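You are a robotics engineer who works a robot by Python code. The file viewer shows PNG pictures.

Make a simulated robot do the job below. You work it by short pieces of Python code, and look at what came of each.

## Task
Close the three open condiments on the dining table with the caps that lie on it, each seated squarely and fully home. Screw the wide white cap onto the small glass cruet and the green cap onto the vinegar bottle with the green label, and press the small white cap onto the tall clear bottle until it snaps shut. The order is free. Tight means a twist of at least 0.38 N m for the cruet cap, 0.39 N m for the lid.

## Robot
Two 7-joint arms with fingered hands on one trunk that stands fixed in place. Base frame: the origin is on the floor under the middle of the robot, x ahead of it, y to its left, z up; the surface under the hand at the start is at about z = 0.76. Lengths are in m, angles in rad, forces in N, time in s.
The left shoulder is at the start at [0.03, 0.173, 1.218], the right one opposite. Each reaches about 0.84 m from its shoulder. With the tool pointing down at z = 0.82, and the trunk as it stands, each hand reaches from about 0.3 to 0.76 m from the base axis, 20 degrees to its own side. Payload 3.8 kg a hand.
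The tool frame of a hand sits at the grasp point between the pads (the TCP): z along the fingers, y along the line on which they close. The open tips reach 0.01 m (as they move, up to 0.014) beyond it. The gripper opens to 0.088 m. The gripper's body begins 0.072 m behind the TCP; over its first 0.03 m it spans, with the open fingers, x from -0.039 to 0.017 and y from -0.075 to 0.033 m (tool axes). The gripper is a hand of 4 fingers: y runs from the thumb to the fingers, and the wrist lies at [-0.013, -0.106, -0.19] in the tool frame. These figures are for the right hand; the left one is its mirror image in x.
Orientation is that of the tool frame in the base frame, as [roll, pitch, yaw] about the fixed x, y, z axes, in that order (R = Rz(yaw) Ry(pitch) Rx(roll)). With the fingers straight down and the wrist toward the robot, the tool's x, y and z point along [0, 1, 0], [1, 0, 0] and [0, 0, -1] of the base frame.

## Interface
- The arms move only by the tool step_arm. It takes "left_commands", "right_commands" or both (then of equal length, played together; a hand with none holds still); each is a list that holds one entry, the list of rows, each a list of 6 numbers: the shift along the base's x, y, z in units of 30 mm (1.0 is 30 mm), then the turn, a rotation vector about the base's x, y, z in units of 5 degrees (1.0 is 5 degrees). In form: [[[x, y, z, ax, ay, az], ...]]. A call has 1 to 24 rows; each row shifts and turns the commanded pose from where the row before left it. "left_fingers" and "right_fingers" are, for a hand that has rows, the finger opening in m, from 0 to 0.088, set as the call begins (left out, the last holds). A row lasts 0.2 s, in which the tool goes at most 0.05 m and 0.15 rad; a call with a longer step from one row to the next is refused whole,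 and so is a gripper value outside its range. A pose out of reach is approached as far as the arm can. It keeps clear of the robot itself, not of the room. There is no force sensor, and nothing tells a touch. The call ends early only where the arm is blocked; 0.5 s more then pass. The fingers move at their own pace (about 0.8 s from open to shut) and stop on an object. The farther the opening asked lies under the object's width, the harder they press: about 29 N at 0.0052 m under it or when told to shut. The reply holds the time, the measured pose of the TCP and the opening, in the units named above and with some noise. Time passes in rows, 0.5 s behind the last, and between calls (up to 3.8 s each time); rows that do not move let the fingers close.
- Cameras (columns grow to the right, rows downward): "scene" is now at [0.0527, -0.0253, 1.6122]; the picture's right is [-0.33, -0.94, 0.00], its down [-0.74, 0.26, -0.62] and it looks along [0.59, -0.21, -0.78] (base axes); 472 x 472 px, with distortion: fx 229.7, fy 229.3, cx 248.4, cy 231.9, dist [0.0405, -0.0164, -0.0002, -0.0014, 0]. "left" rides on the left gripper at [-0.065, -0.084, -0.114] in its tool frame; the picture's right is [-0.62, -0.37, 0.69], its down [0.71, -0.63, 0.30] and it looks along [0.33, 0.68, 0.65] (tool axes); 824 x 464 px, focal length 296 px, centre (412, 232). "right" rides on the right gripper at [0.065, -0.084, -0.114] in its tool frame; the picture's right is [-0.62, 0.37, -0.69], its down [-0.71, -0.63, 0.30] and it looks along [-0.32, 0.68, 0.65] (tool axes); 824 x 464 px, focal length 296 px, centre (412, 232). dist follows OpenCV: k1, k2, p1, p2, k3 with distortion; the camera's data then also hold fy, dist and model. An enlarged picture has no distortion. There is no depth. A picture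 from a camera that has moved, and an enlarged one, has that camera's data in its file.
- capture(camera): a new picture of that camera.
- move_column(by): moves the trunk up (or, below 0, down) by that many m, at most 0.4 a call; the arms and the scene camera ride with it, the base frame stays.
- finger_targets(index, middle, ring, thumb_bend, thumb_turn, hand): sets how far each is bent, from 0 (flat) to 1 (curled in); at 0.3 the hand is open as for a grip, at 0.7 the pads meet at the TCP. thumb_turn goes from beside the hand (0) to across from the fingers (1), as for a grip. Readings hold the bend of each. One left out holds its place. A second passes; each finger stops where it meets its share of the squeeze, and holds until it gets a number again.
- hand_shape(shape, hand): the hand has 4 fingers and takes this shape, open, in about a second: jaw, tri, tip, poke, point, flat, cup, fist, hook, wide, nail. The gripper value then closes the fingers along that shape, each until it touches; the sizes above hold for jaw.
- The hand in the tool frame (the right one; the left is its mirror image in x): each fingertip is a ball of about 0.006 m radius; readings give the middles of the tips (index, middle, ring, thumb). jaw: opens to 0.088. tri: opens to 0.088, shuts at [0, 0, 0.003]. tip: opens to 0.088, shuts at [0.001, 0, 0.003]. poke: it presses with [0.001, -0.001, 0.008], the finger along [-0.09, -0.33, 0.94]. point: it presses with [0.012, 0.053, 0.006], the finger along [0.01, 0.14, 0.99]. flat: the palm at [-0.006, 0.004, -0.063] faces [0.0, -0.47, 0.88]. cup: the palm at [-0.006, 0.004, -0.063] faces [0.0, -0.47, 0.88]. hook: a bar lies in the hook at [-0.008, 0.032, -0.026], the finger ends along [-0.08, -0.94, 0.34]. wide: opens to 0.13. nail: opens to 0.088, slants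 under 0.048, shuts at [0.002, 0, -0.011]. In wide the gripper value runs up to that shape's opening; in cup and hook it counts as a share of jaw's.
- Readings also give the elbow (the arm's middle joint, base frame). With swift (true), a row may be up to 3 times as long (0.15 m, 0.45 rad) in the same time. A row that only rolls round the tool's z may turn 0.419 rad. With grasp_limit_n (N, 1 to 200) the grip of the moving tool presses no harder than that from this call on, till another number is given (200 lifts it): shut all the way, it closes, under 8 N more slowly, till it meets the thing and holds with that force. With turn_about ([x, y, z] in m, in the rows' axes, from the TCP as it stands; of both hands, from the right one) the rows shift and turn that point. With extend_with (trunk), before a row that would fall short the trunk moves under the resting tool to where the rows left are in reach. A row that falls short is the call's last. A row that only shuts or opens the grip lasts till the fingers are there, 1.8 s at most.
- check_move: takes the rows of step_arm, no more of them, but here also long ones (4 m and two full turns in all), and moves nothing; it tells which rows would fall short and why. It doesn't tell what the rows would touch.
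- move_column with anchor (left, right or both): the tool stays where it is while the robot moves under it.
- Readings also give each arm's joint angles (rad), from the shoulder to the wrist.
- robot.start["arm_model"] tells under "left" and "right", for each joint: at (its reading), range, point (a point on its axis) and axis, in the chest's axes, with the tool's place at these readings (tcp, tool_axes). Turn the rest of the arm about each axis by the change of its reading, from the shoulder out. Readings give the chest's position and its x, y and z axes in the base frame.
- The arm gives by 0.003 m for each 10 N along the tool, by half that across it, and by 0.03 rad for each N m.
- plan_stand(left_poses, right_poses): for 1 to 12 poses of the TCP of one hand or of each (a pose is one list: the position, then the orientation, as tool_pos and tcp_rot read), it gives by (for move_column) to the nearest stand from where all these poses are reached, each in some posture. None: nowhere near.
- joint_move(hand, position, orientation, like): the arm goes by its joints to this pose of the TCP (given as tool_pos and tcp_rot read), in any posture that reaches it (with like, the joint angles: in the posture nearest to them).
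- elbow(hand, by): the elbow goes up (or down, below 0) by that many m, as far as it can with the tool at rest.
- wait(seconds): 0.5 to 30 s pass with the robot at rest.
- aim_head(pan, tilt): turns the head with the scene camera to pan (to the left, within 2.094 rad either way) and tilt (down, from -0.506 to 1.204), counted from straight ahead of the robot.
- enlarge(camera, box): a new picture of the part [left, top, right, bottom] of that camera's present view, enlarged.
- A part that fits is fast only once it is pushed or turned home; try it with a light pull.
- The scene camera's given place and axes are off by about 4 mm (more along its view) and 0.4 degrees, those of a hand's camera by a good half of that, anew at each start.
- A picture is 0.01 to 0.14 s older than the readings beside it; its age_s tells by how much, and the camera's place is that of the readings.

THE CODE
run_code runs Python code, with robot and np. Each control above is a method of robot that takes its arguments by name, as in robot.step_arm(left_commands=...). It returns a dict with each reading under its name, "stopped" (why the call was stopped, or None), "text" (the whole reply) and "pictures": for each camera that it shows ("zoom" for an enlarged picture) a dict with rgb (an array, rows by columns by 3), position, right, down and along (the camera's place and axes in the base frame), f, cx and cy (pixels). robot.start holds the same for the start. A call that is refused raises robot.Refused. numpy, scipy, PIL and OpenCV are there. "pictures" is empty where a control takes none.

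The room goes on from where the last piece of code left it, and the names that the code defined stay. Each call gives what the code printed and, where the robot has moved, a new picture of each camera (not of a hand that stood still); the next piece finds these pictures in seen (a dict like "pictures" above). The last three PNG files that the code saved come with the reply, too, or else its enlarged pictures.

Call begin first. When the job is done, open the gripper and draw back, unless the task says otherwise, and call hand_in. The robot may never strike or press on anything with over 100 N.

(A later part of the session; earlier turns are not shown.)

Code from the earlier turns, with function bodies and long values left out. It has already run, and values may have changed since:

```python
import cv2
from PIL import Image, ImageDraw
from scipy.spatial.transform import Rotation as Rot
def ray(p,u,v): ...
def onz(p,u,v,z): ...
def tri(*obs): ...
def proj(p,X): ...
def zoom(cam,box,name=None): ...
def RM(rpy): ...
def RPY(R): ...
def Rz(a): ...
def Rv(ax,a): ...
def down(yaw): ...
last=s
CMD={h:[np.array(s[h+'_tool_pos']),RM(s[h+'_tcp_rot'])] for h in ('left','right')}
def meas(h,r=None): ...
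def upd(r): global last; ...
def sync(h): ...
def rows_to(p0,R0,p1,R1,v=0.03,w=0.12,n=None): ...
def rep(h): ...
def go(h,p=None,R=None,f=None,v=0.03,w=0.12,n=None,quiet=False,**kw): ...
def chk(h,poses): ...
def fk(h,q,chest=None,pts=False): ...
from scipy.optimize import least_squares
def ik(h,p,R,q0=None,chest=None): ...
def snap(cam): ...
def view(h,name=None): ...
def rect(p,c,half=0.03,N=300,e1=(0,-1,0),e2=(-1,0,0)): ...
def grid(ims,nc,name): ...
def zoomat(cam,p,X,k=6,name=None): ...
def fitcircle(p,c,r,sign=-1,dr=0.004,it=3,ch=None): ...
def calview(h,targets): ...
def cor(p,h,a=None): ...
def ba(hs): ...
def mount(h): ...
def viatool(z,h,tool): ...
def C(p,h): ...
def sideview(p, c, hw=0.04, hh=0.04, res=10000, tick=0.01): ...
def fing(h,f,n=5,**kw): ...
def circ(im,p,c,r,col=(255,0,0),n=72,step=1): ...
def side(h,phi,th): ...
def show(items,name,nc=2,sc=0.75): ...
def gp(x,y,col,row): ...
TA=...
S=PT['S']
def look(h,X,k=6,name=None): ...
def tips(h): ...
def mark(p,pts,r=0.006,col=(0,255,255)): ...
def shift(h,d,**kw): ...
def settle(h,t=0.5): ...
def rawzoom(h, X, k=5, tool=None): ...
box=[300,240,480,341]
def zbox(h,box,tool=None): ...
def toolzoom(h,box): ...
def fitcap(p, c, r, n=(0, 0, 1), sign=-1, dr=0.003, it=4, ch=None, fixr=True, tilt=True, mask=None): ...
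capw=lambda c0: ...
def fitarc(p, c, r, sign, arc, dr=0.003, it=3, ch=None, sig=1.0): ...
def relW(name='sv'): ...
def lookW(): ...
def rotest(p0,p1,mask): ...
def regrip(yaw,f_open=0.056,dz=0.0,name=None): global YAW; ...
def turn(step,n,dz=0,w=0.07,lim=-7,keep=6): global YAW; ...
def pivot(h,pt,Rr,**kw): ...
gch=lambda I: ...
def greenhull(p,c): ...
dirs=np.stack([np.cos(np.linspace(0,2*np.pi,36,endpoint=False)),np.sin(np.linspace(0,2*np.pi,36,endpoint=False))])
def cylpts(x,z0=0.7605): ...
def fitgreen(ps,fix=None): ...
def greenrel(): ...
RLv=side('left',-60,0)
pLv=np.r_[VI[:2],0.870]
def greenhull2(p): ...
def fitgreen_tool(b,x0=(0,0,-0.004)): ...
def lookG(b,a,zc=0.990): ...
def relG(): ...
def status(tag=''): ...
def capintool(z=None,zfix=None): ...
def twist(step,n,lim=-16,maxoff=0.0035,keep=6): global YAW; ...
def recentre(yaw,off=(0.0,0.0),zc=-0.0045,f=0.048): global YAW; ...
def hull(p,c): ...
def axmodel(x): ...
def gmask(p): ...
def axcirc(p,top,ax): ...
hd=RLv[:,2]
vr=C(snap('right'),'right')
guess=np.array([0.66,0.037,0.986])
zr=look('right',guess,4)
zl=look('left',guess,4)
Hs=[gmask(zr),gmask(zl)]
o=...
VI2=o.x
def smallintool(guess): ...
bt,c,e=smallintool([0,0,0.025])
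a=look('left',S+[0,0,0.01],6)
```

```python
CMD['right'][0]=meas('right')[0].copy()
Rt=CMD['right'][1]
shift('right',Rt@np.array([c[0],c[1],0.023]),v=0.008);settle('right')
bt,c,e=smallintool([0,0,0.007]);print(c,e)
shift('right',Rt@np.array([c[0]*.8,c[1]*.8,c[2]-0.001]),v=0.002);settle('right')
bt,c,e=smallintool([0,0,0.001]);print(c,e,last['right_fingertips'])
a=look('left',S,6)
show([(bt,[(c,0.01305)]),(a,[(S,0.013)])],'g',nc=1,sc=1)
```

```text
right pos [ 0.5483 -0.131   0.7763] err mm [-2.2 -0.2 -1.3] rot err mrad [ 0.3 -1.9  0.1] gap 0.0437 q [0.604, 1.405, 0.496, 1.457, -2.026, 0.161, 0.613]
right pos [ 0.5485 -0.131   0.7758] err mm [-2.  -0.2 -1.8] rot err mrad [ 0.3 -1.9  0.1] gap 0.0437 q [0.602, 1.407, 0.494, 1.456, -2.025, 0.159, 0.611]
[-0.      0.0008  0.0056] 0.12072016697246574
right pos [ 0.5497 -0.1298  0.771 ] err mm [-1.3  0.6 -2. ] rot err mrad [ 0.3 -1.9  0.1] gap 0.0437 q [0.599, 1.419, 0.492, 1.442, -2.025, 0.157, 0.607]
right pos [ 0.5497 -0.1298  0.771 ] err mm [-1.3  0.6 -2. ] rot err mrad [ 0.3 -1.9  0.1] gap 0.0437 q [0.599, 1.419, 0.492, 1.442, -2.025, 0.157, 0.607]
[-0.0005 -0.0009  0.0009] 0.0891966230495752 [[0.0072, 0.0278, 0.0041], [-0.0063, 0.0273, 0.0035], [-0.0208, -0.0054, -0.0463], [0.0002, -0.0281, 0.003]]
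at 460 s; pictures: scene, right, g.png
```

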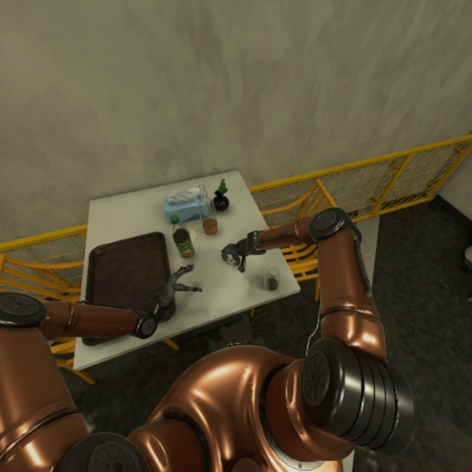

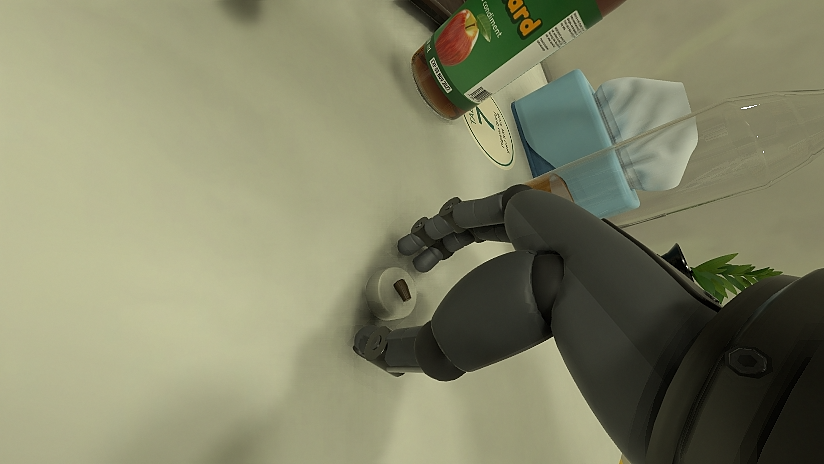

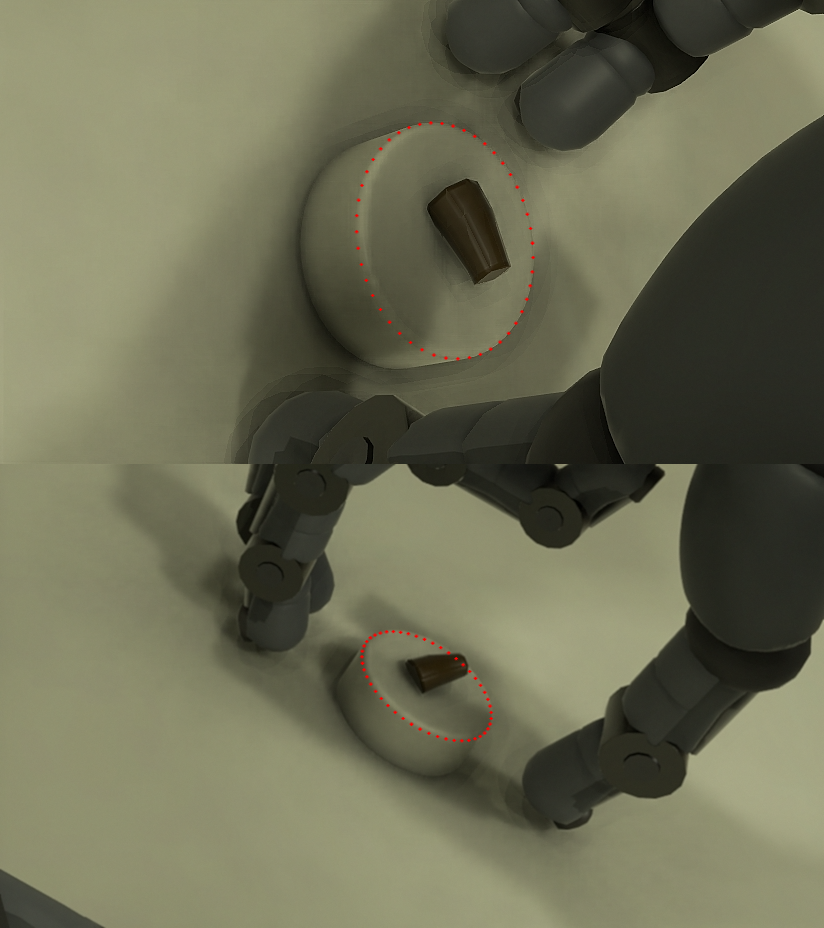

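```python
shift('right',Rt@np.array([-0.0003,-0.0005,0.001]),n=2,quiet=True)
fing('right',0.032,3)
fing('right',0.0,6,grasp_limit_n=6)
b0=toolzoom('right',box)
fing('right',0.0,4,grasp_limit_n=12)
shift('right',[0,0,0.03],v=0.006);settle('right')
b1=toolzoom('right',box);c,tl,e=fitcap(b1,[0,0,0.0],0.01305,tilt=True,dr=0.003,it=5);print(c,tl,e)
cS,tl,e=fitcap(b1,[0,0,0.0],0.01305,tilt=False,dr=0.003,it=5);print(cS,e)
a=look('left',meas('right')[0],6)
show([(b0,[]),(b1,[(cS,0.01305)]),(a,[]),(dict(a,rgb=cv2.resize(sideview(a,meas('right')[0]-[0,0,0.003],0.0294,0.0166,14000,0.005),(824,464))),[])],'g')
```

```text
right ask 0.032 gap 0.0315 [[0.006, 0.0218, 0.0041], [-0.0069, 0.0217, 0.0034], [-0.0203, -0.0067, -0.0473], [0.0006, -0.0229, 0.0014]] [0.55, 0.55, 0.95, 0.55, 1.0]
right ask 0.0 gap 0.0219 [[0.0069, 0.0152, 0.0024], [-0.0072, 0.016, 0.0029], [-0.0206, -0.0063, -0.0514], [0.0001, -0.0178, 0.0021]] [0.62, 0.61, 0.99, 0.59, 1.0]
right ask 0.0 gap 0.0201 [[0.0087, 0.014, 0.0028], [-0.0072, 0.016, 0.0029], [-0.0208, -0.0045, -0.055], [-0.0001, -0.0169, 0.0018]] [0.62, 0.61, 1.0, 0.6, 1.0]
right pos [ 0.55   -0.1288  0.8008] err mm [-0.8  2.1 -1.2] rot err mrad [ 0.3 -1.9  0.1] gap 0.0201 q [0.579, 1.356, 0.478, 1.496, -2.028, 0.155, 0.661]
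right pos [ 0.5502 -0.1287  0.8013] err mm [-0.6  2.2 -0.7] rot err mrad [ 0.3 -1.9  0.1] gap 0.0201 q [0.578, 1.354, 0.48, 1.496, -2.028, 0.155, 0.661]
[-0.0103  0.0123  0.0155] [-5.5456 -7.8152] 0.2863860133112467
[-0.0037  0.0018  0.0019] 0.17185624581848857
at 466 s; pictures: scene, right, g.png
```

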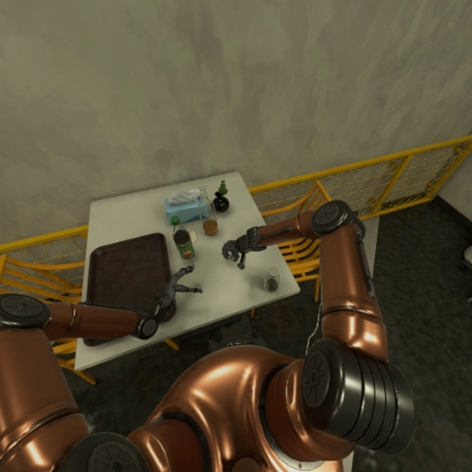

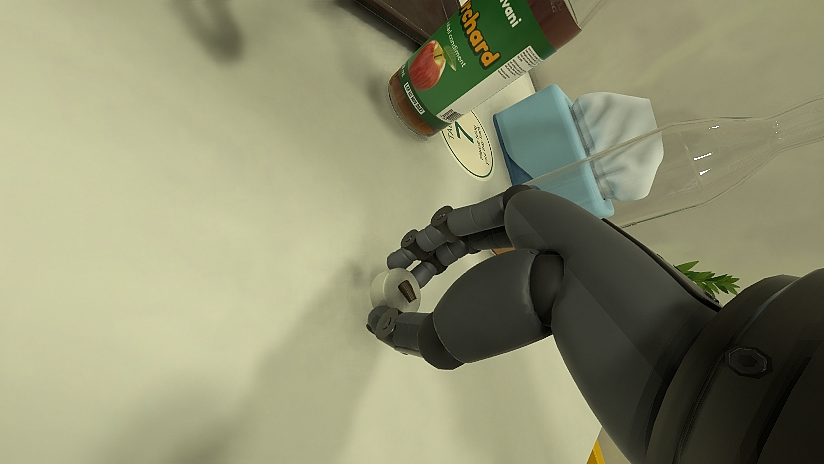

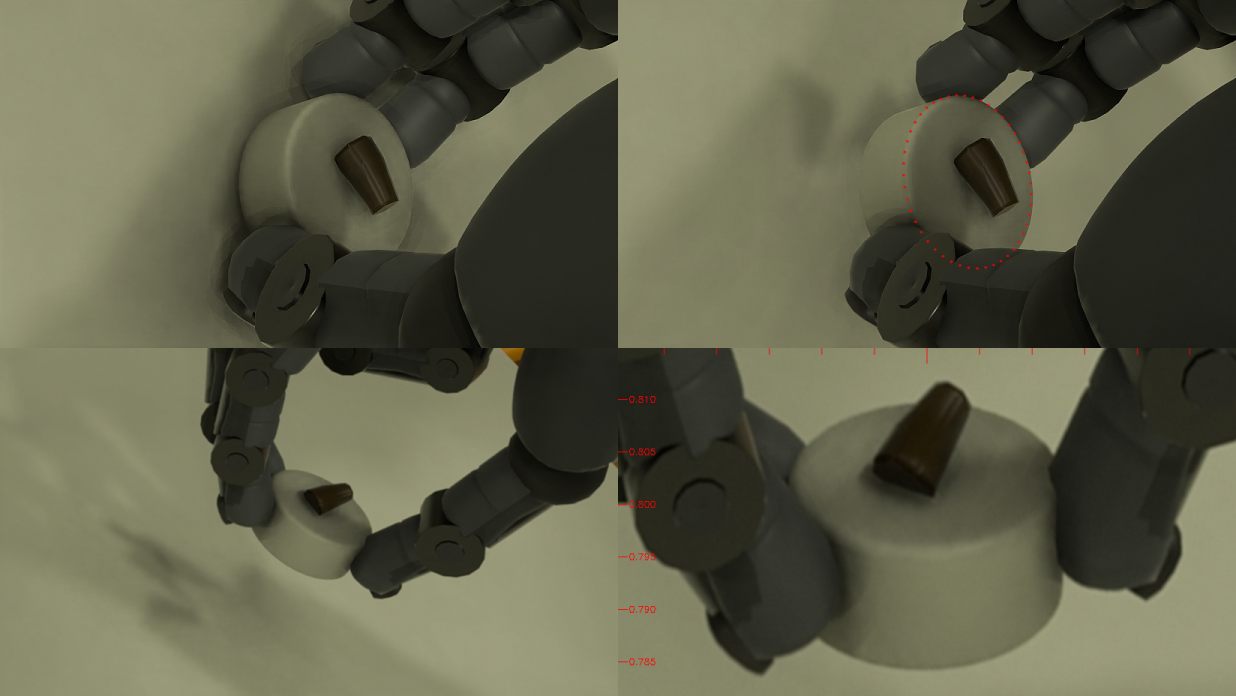

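```python
vl=C(snap('left'),'left');print(vl['position'])
zc=vl['position'][2]+0.004
pc=np.array([0.53,-0.11,zc]);ims=[];TV=[]
for yaw in (40,85,0):
    go('right',pc,down(yaw),v=0.025,quiet=True);upd(robot.wait(seconds=0.5))
    a=look('left',meas('right')[0],6);d=pc-a['position'];print(yaw,'view heading',np.degrees(np.arctan2(d[1],d[0])),meas('right')[0])
    ims.append(sideview(a,meas('right')[0]-[0,0,0.002],0.025,0.014,16000,0.005));TV.append((a,meas('right')))
grid(ims,2,'sv')
```

```text
[0.3789 0.099  0.9644]
40 view heading -54.11446747533006 [ 0.5304 -0.1097  0.9657]
85 view heading -54.12746610854734 [ 0.529  -0.1084  0.9666]
0 view heading -54.109519377996705 [ 0.5298 -0.1093  0.9659]
at 475 s; pictures: scene, right, sv.png
```

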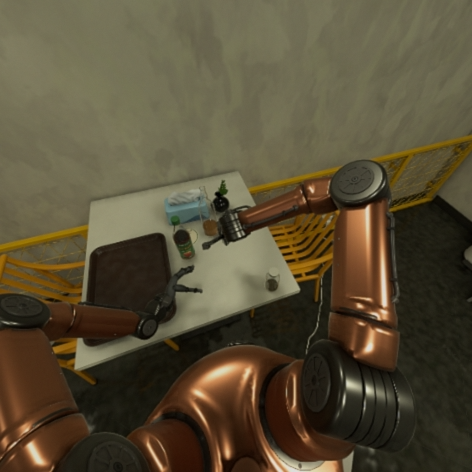

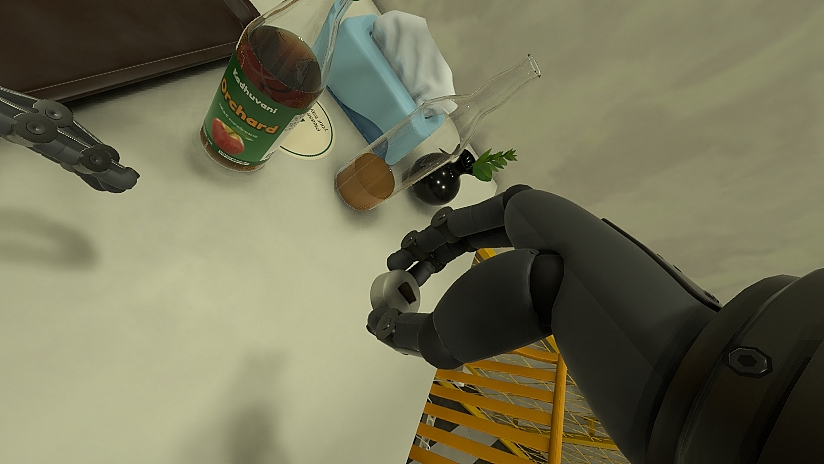

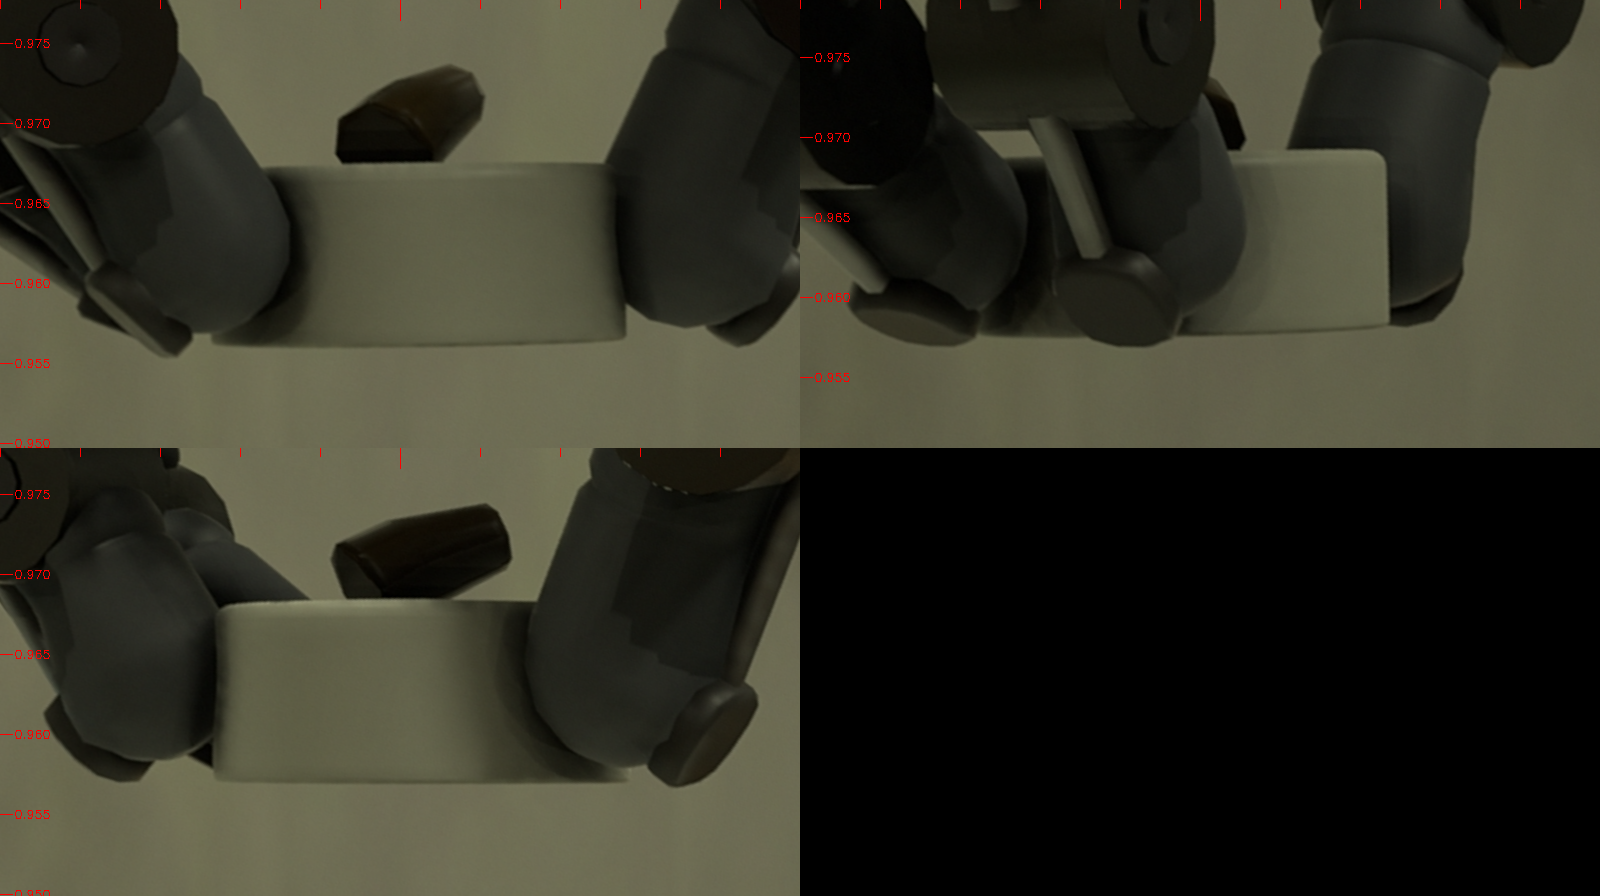

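```python
def capR(yaw):
    R=down(yaw);n=np.array([0,0,1.])-np.radians(1.5)*R[:,0]+np.radians(1.0)*R[:,1];n/=np.linalg.norm(n)
    return Rot.align_vectors([[0,0,1.]],[n])[0].as_matrix()@R
RT=capR(3);print(RT)
pT=np.r_[TA[:2],1.055]
chk('right',[([0.58,-0.11,1.07],RT),(pT+[0,0,0.015],RT),(pT,RT),(pT-[0,0,0.04],RT)])
go('right',[0.58,-0.11,1.075],RT,v=0.025,quiet=True)
go('right',pT+[0,0,0.02],RT,v=0.02);settle('right')
RLt=side('left',-55,3);pLt=np.array([0.60,-0.155,0.955])
chk('left',[([0.48,-0.03,0.93],side('left',-70,10)),(pLt,RLt)])
print(last['right_elbow'],last['chest position'])
```

```text
[[-0.0521  0.9985  0.0188]
 [ 0.9983  0.0526 -0.0252]
 [-0.0262  0.0174 -0.9995]]
every row is in reach
right fingertips at the last pose, as now bent (base frame): [[0.762, -0.079, 1.01], [0.765, -0.093, 1.011], [0.745, -0.107, 1.069], [0.731, -0.088, 1.011]]
right pos [ 0.7481 -0.0863  1.0731] err mm [-0.8  1.5 -1.9] rot err mrad [-3.8 -0.3 -1.9] gap 0.0194 q [0.059, 1.37, 0.845, 0.548, -1.45, 0.916, 0.426]
right pos [ 0.7506 -0.0867  1.0744] err mm [ 1.7  1.1 -0.6] rot err mrad [-2.7 -3.3 -2.8] gap 0.0189 q [0.061, 1.368, 0.843, 0.553, -1.452, 0.913, 0.431]
every row is in reach
left fingertips at the last pose, as now bent (base frame): [[0.642, -0.128, 0.959], [0.643, -0.127, 0.945], [0.641, -0.124, 0.931], [0.559, -0.184, 0.954]]
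[0.3515, -0.1805, 1.2616] [-0.0001, -0.0007, 1.2187]
at 479 s; pictures: scene, right
```

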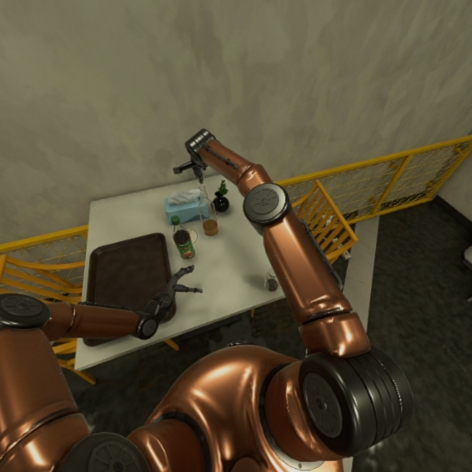

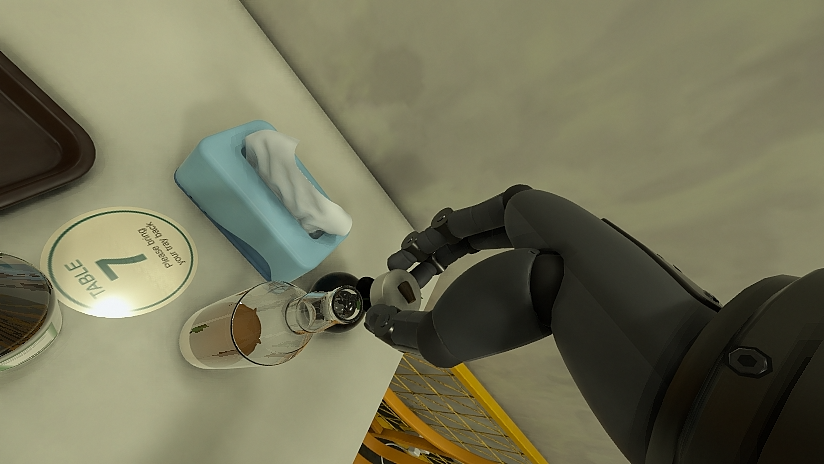

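```python
go('left',[0.48,-0.03,0.93],side('left',-70,10),v=0.02,quiet=True)
go('left',pLt,RLt,v=0.02)
go('right',np.r_[TA[:2],1.052],RT,v=0.006);settle('right')
def lookT(zc=1.033,name='g'):
    vl=snap('left');a=C(zoomat('left',vl,np.r_[TA[:2],zc],k=6),'left');b=zbox('right',box,meas('right'))
    sv=sideview(a,np.r_[TA[:2],zc],0.0294,0.02,14000,0.005);sv=cv2.resize(sv,(824,sv.shape[0]))
    Image.fromarray(np.vstack([sv,b['rgb']])).save(name+'.png');return a,b
a,b=lookT(1.04);print(a['position'])
```

```text
left pos [ 0.6019 -0.1556  0.9517] err mm [ 1.9 -0.6 -3.3] rot err mrad [ 7.6  3.8 -1.1] gap 0.0863 q [0.18, 1.761, 0.637, 1.419, -0.405, -1.182, 0.592]
right pos [ 0.7498 -0.0879  1.0511] err mm [ 0.9 -0.1 -0.9] rot err mrad [-2.7 -3.3 -2.8] gap 0.0186 q [0.079, 1.389, 0.817, 0.581, -1.463, 0.871, 0.464]
right pos [ 0.7497 -0.0878  1.0512] err mm [ 0.8 -0.  -0.8] rot err mrad [-2.7 -3.3 -2.8] gap 0.0183 q [0.079, 1.389, 0.817, 0.581, -1.463, 0.871, 0.464]
[ 0.4712 -0.1128  1.021 ]
at 484 s; pictures: scene, right, left, g.png
```

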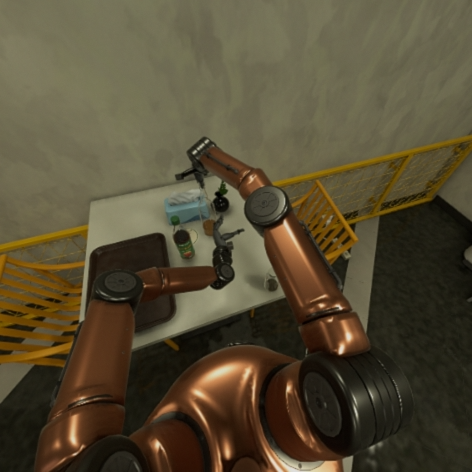

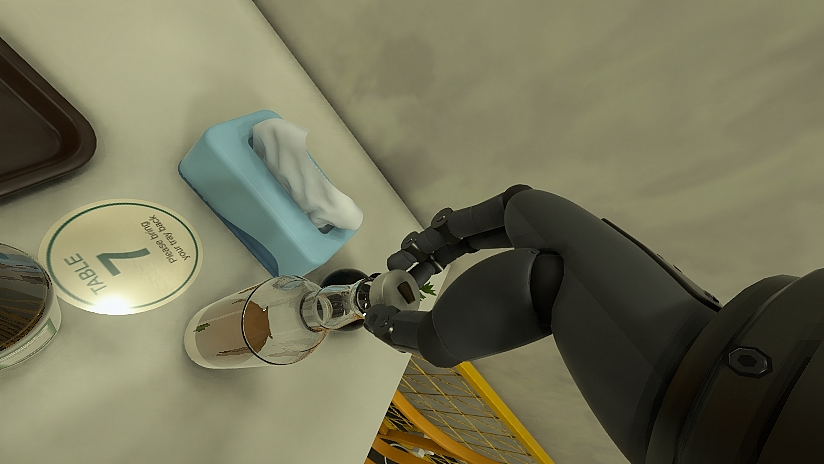

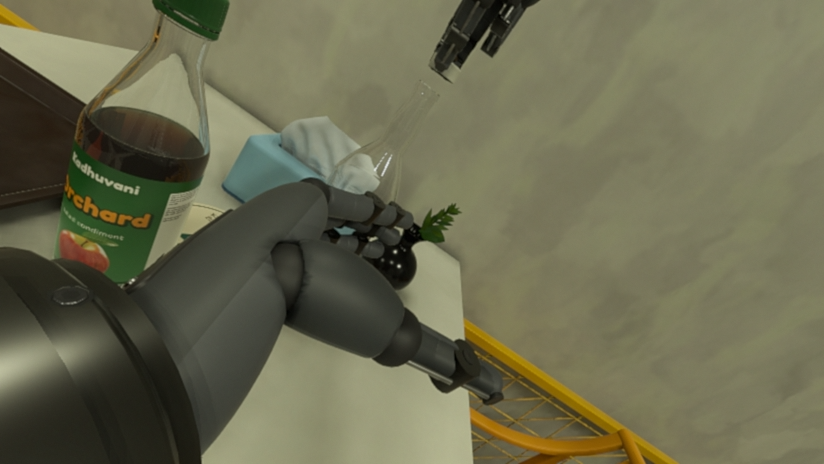

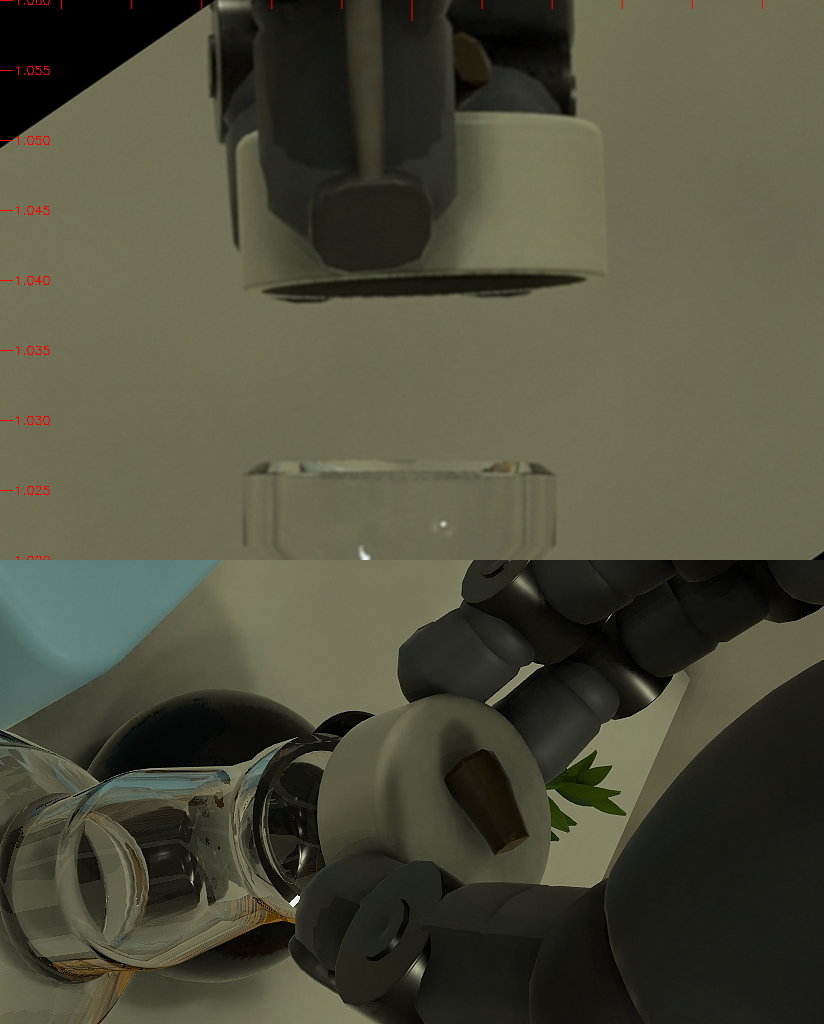

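```python
pivot('right',CMD['right'][0]-[0,0,0.009],Rv([1,0,0],2.4),w=0.02,quiet=True)
shift('right',[0,0.0018,0],n=2);settle('right')
a,b=lookT(1.038)
bt=toolzoom('right',[335,262,435,318])
def overlayS(bt,cS,gap,name='ov',dm=(0,0)):
    im=bt['rgb'].copy();Rt=meas('right')[1];dn=Rt.T@np.array([0,0,-1.])
    circ(im,bt,cS,0.0128,(0,255,0),48);circ(im,bt,cS+dn*0.011,0.013,(0,255,0),48)
    m=cS+dn*(0.011+gap)+Rt.T@np.r_[dm,0];circ(im,bt,m,0.010,(255,0,0),48);circ(im,bt,m+dn*0.001,0.0111,(255,0,0),48);circ(im,bt,m+dn*0.006,0.0111,(0,128,255),48)
    Image.fromarray(im).save(name+'.png')
c,e=fitarc(bt,[0,0,-0.002],0.0128,0,(0,360),dr=0.002);print(c,e);cS=c
overlayS(bt,cS,0.0128)
```

```text
right pos [ 0.7471 -0.0848  1.0503] err mm [-1.8  1.6 -1.7] rot err mrad [ 2.3  0.2 -4.9] gap 0.0193 q [0.103, 1.379, 0.833, 0.614, -1.44, 0.855, 0.473]
right pos [ 0.7471 -0.0846  1.0505] err mm [-1.8  1.8 -1.5] rot err mrad [ 4.3  1.3 -4.9] gap 0.0196 q [0.103, 1.377, 0.834, 0.614, -1.44, 0.855, 0.473]
[-0.002  -0.0018 -0.002 ] 0.15869219503061513
at 487 s; pictures: scene, g.png, ov.png
```

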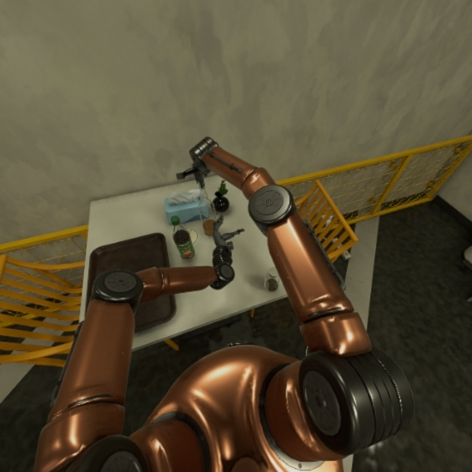

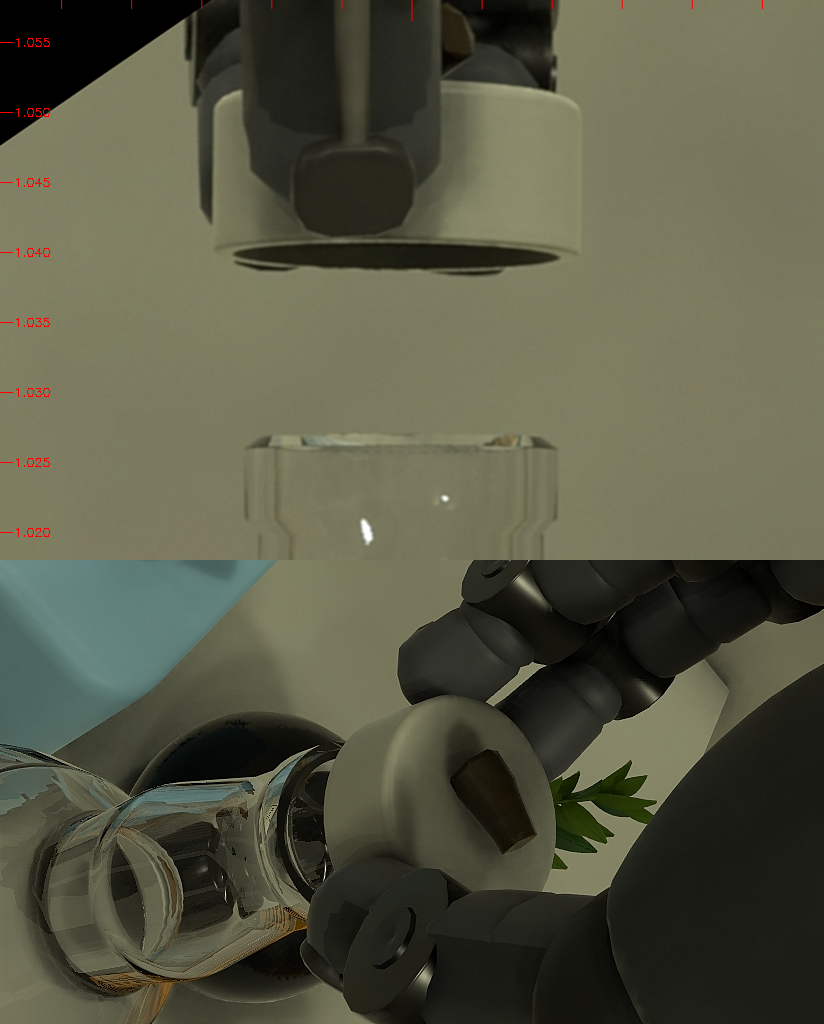

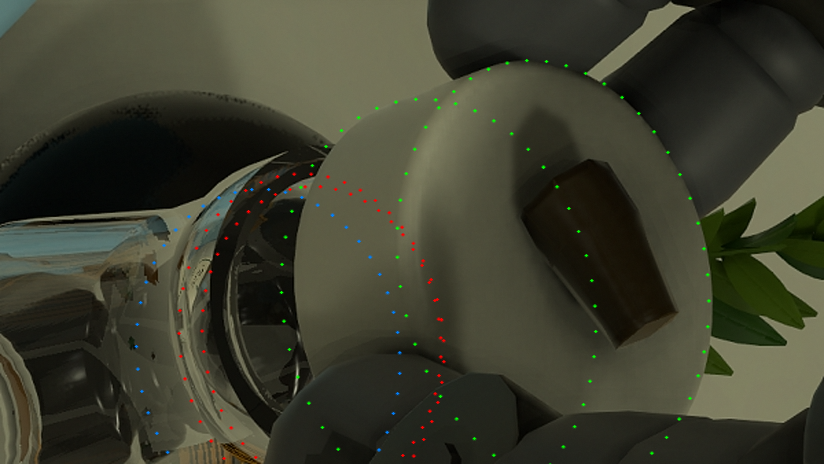

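```python
shift('right',[0.0016,0.0,-0.003],v=0.002);settle('right')
a,b=lookT(1.036)
bt=toolzoom('right',[335,262,435,318]);c,e=fitarc(bt,[-0.002,-0.0018,-0.002],0.0128,0,(0,360),dr=0.0015);print(c,e);cS=c
overlayS(bt,cS,0.0098)
```

```text
right pos [ 0.75   -0.0843  1.0488] err mm [-0.5  2.1 -0.2] rot err mrad [ 4.3  1.3 -4.9] gap 0.0196 q [0.093, 1.396, 0.838, 0.576, -1.431, 0.857, 0.45]
right pos [ 0.75   -0.0845  1.0486] err mm [-0.5  1.9 -0.4] rot err mrad [ 4.3  1.3 -4.9] gap 0.0196 q [0.093, 1.396, 0.838, 0.578, -1.433, 0.855, 0.45]
[-0.0022 -0.0018 -0.002 ] 0.14386566472092757
at 488 s; pictures: scene, g.png, ov.png
```

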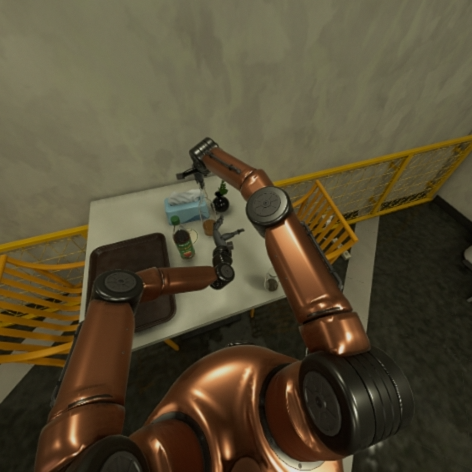

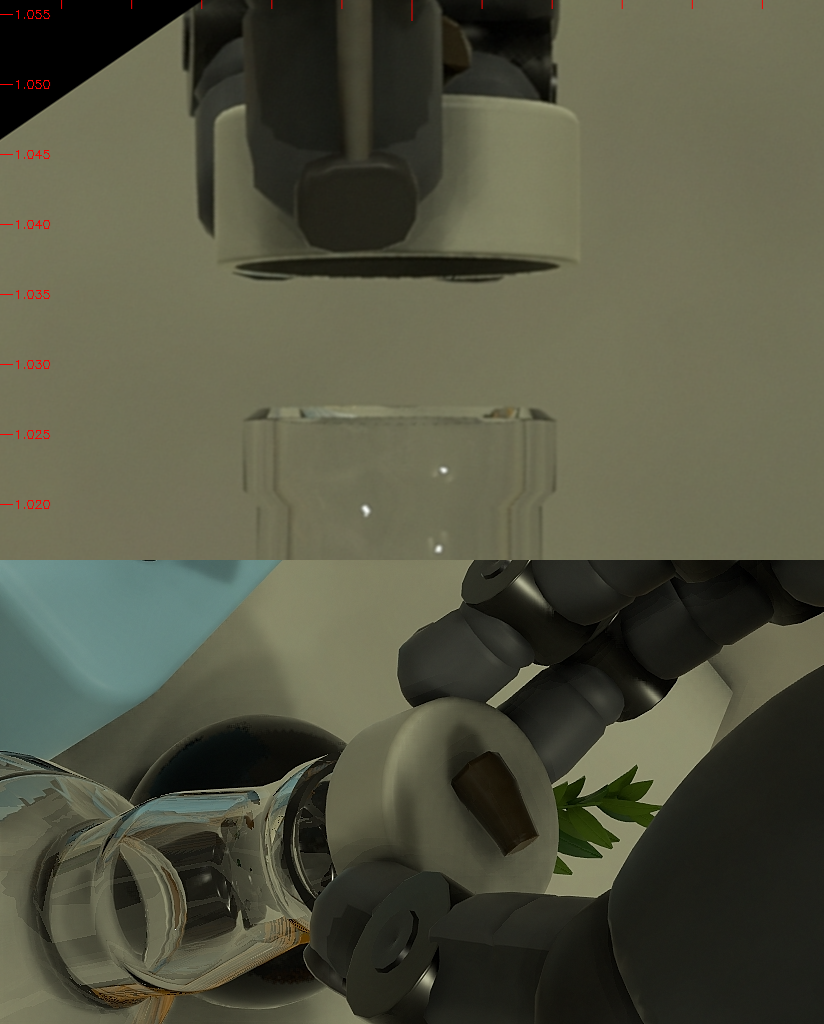

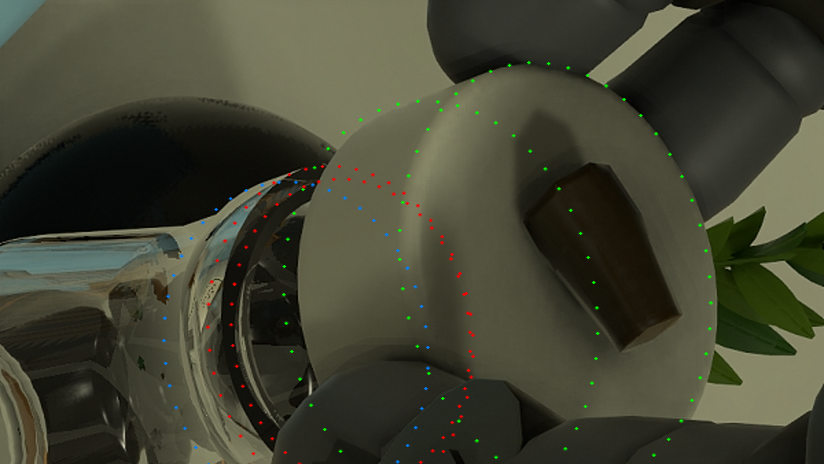

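```python
def svT(zc=1.030):
    vl=snap('left');a=C(zoomat('left',vl,np.r_[TA[:2],zc],k=6),'left');return sideview(a,np.r_[TA[:2],zc],0.022,0.016,12000,0.005)
ims=[]
shift('right',[-0.0002,-0.0002,-0.006],v=0.002,quiet=True)
for i in range(4):
    shift('right',[0,0,-0.002],n=2,quiet=True);upd(robot.wait(seconds=0.5))
    print(round(CMD['right'][0][2],4),meas('right')[0],np.array(last['right_fingertips'])[[0,1,3],2]);ims.append(svT())
grid(ims,2,'sv')
```

```text
1.041 [ 0.7511 -0.0863  1.0379] [0.0043 0.0032 0.0028]
1.039 [ 0.7505 -0.0857  1.0376] [0.0043 0.0032 0.0028]
1.037 [ 0.7506 -0.0859  1.0352] [0.0043 0.0032 0.0028]
1.035 [ 0.7506 -0.0845  1.034 ] [0.0035 0.0032 0.0023]
at 494 s; pictures: scene, right, sv.png
```

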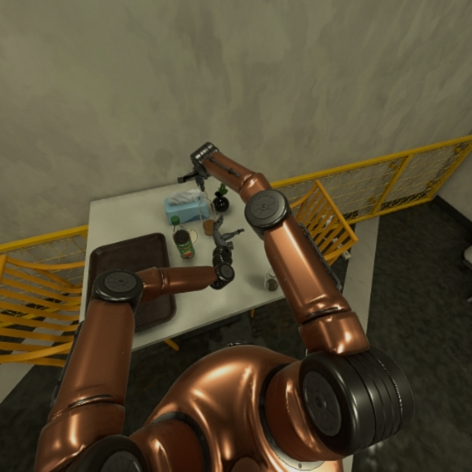

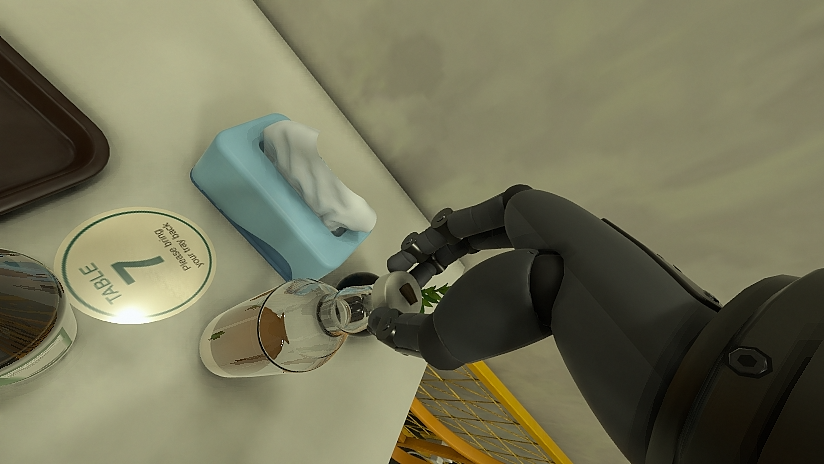

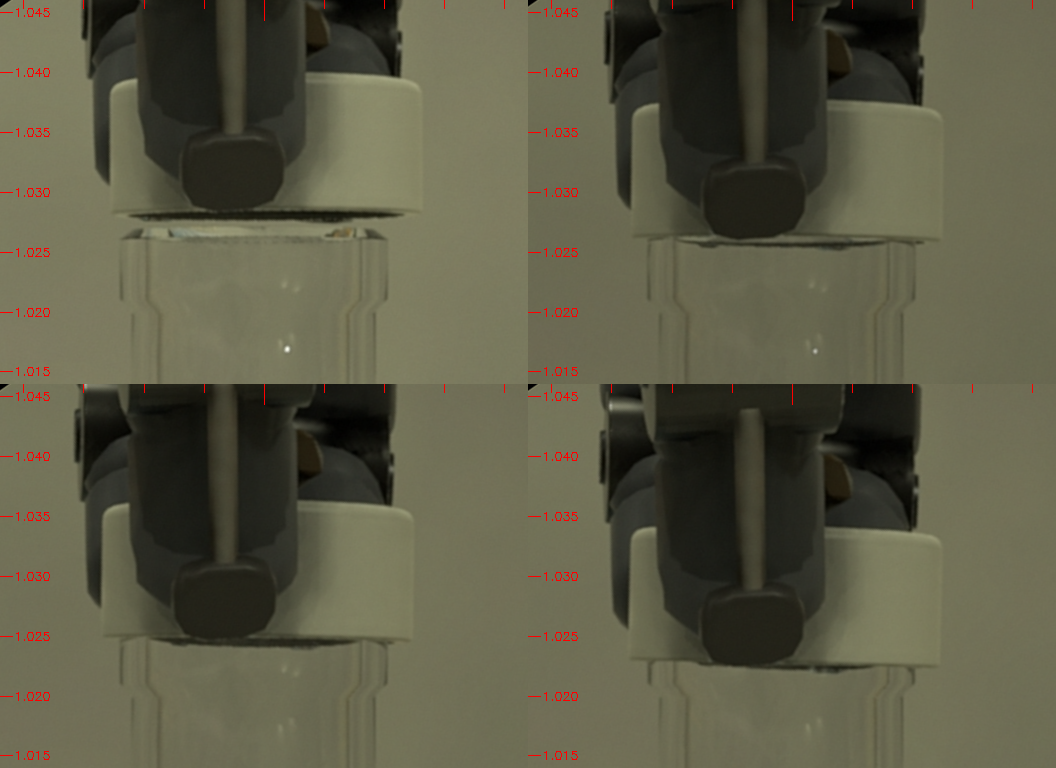

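```python
fing('right',0.012,4,grasp_limit_n=200)
ims=[svT(1.027)]
for i in range(5):
    shift('right',[0,0,-0.002],n=2,quiet=True);upd(robot.wait(seconds=0.5))
    print(round(CMD['right'][0][2],4),meas('right')[0],np.array(last['right_fingertips'])[[0,1,3],2],last['right_finger_gap']);ims.append(svT(1.027))
grid(ims,3,'sv')
```

```text
right ask 0.012 gap 0.0181 [[0.0058, 0.0119, 0.0028], [-0.0071, 0.0145, 0.0032], [-0.0208, -0.0045, -0.055], [0.0003, -0.0172, 0.0019]] [0.65, 0.62, 1.0, 0.59, 1.0]
1.033 [ 0.7497 -0.0843  1.0317] [0.0028 0.0032 0.0019] 0.0181
1.031 [ 0.7511 -0.0851  1.0293] [0.0032 0.0032 0.0019] 0.0176
1.029 [ 0.7512 -0.0854  1.0297] [0.0026 0.003  0.0017] 0.0179
1.027 [ 0.7513 -0.0857  1.0239] [0.003  0.0025 0.0029] 0.0125
1.025 [ 0.7515 -0.0848  1.0219] [0.0024 0.0023 0.0008] 0.0114
at 502 s; pictures: scene, right, sv.png
```

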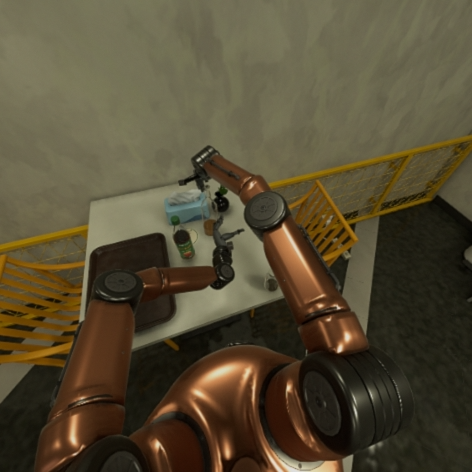

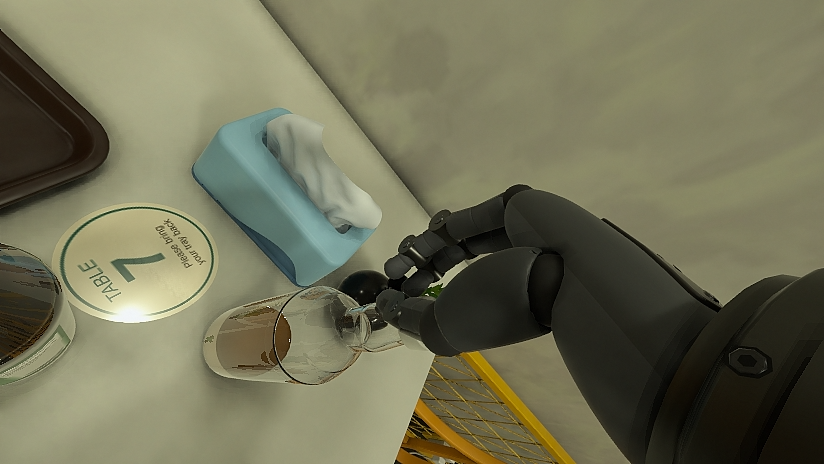

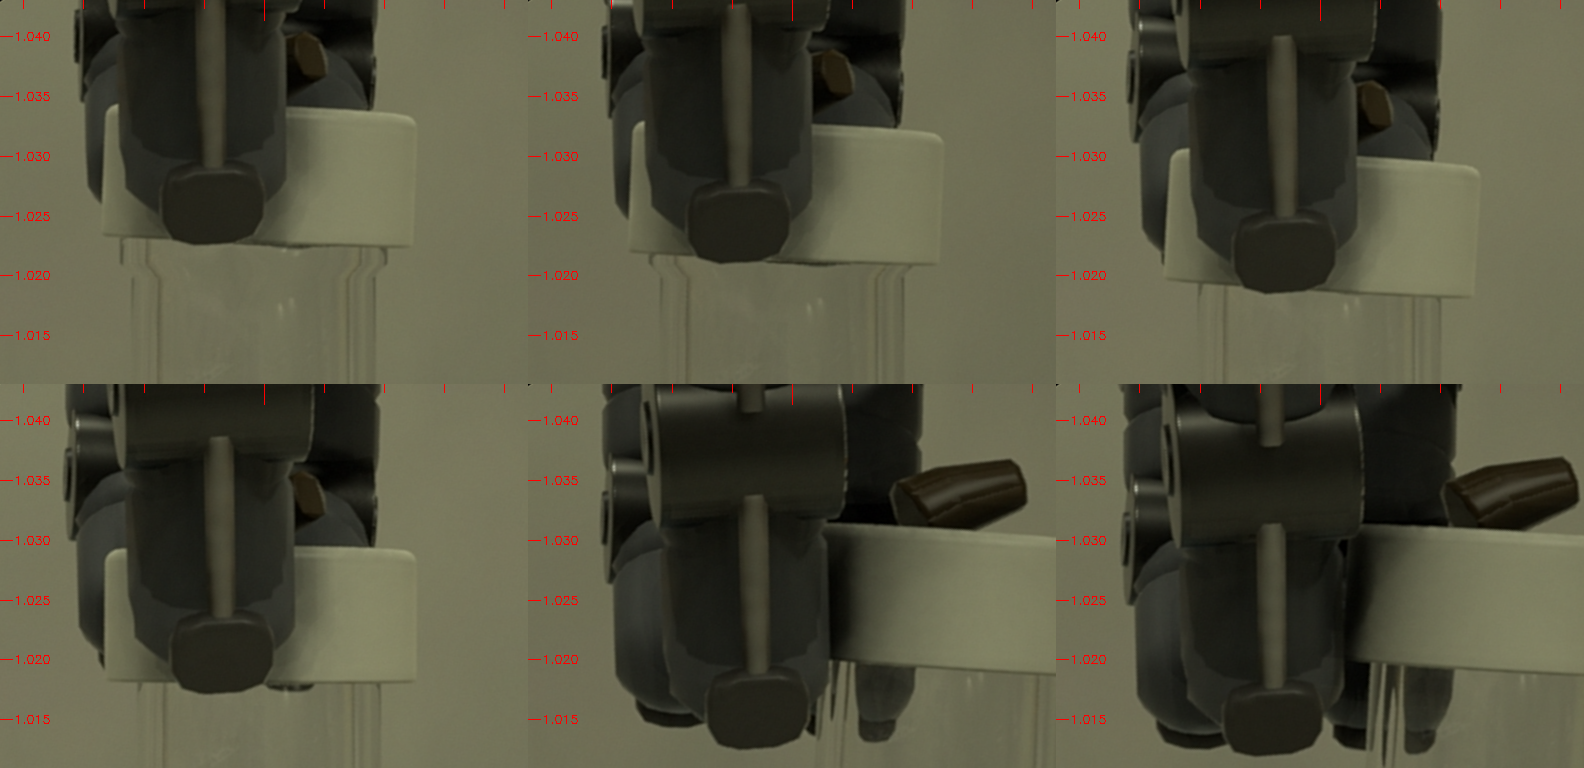

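```python
ims=[]
shift('right',[0,0.010,0],v=0.0012,quiet=True);ims.append(svT(1.027))
shift('right',[0,0.012,0],v=0.0012,quiet=True);ims.append(svT(1.027))
shift('right',[0,0.006,0],v=0.002,quiet=True);upd(robot.wait(seconds=1));ims.append(svT(1.027))
shift('right',[0,0,0.035],v=0.008,quiet=True);upd(robot.wait(seconds=0.5));ims.append(svT(1.027))
grid(ims,2,'sv')
```

```text
at 511 s; pictures: scene, right, sv.png
```

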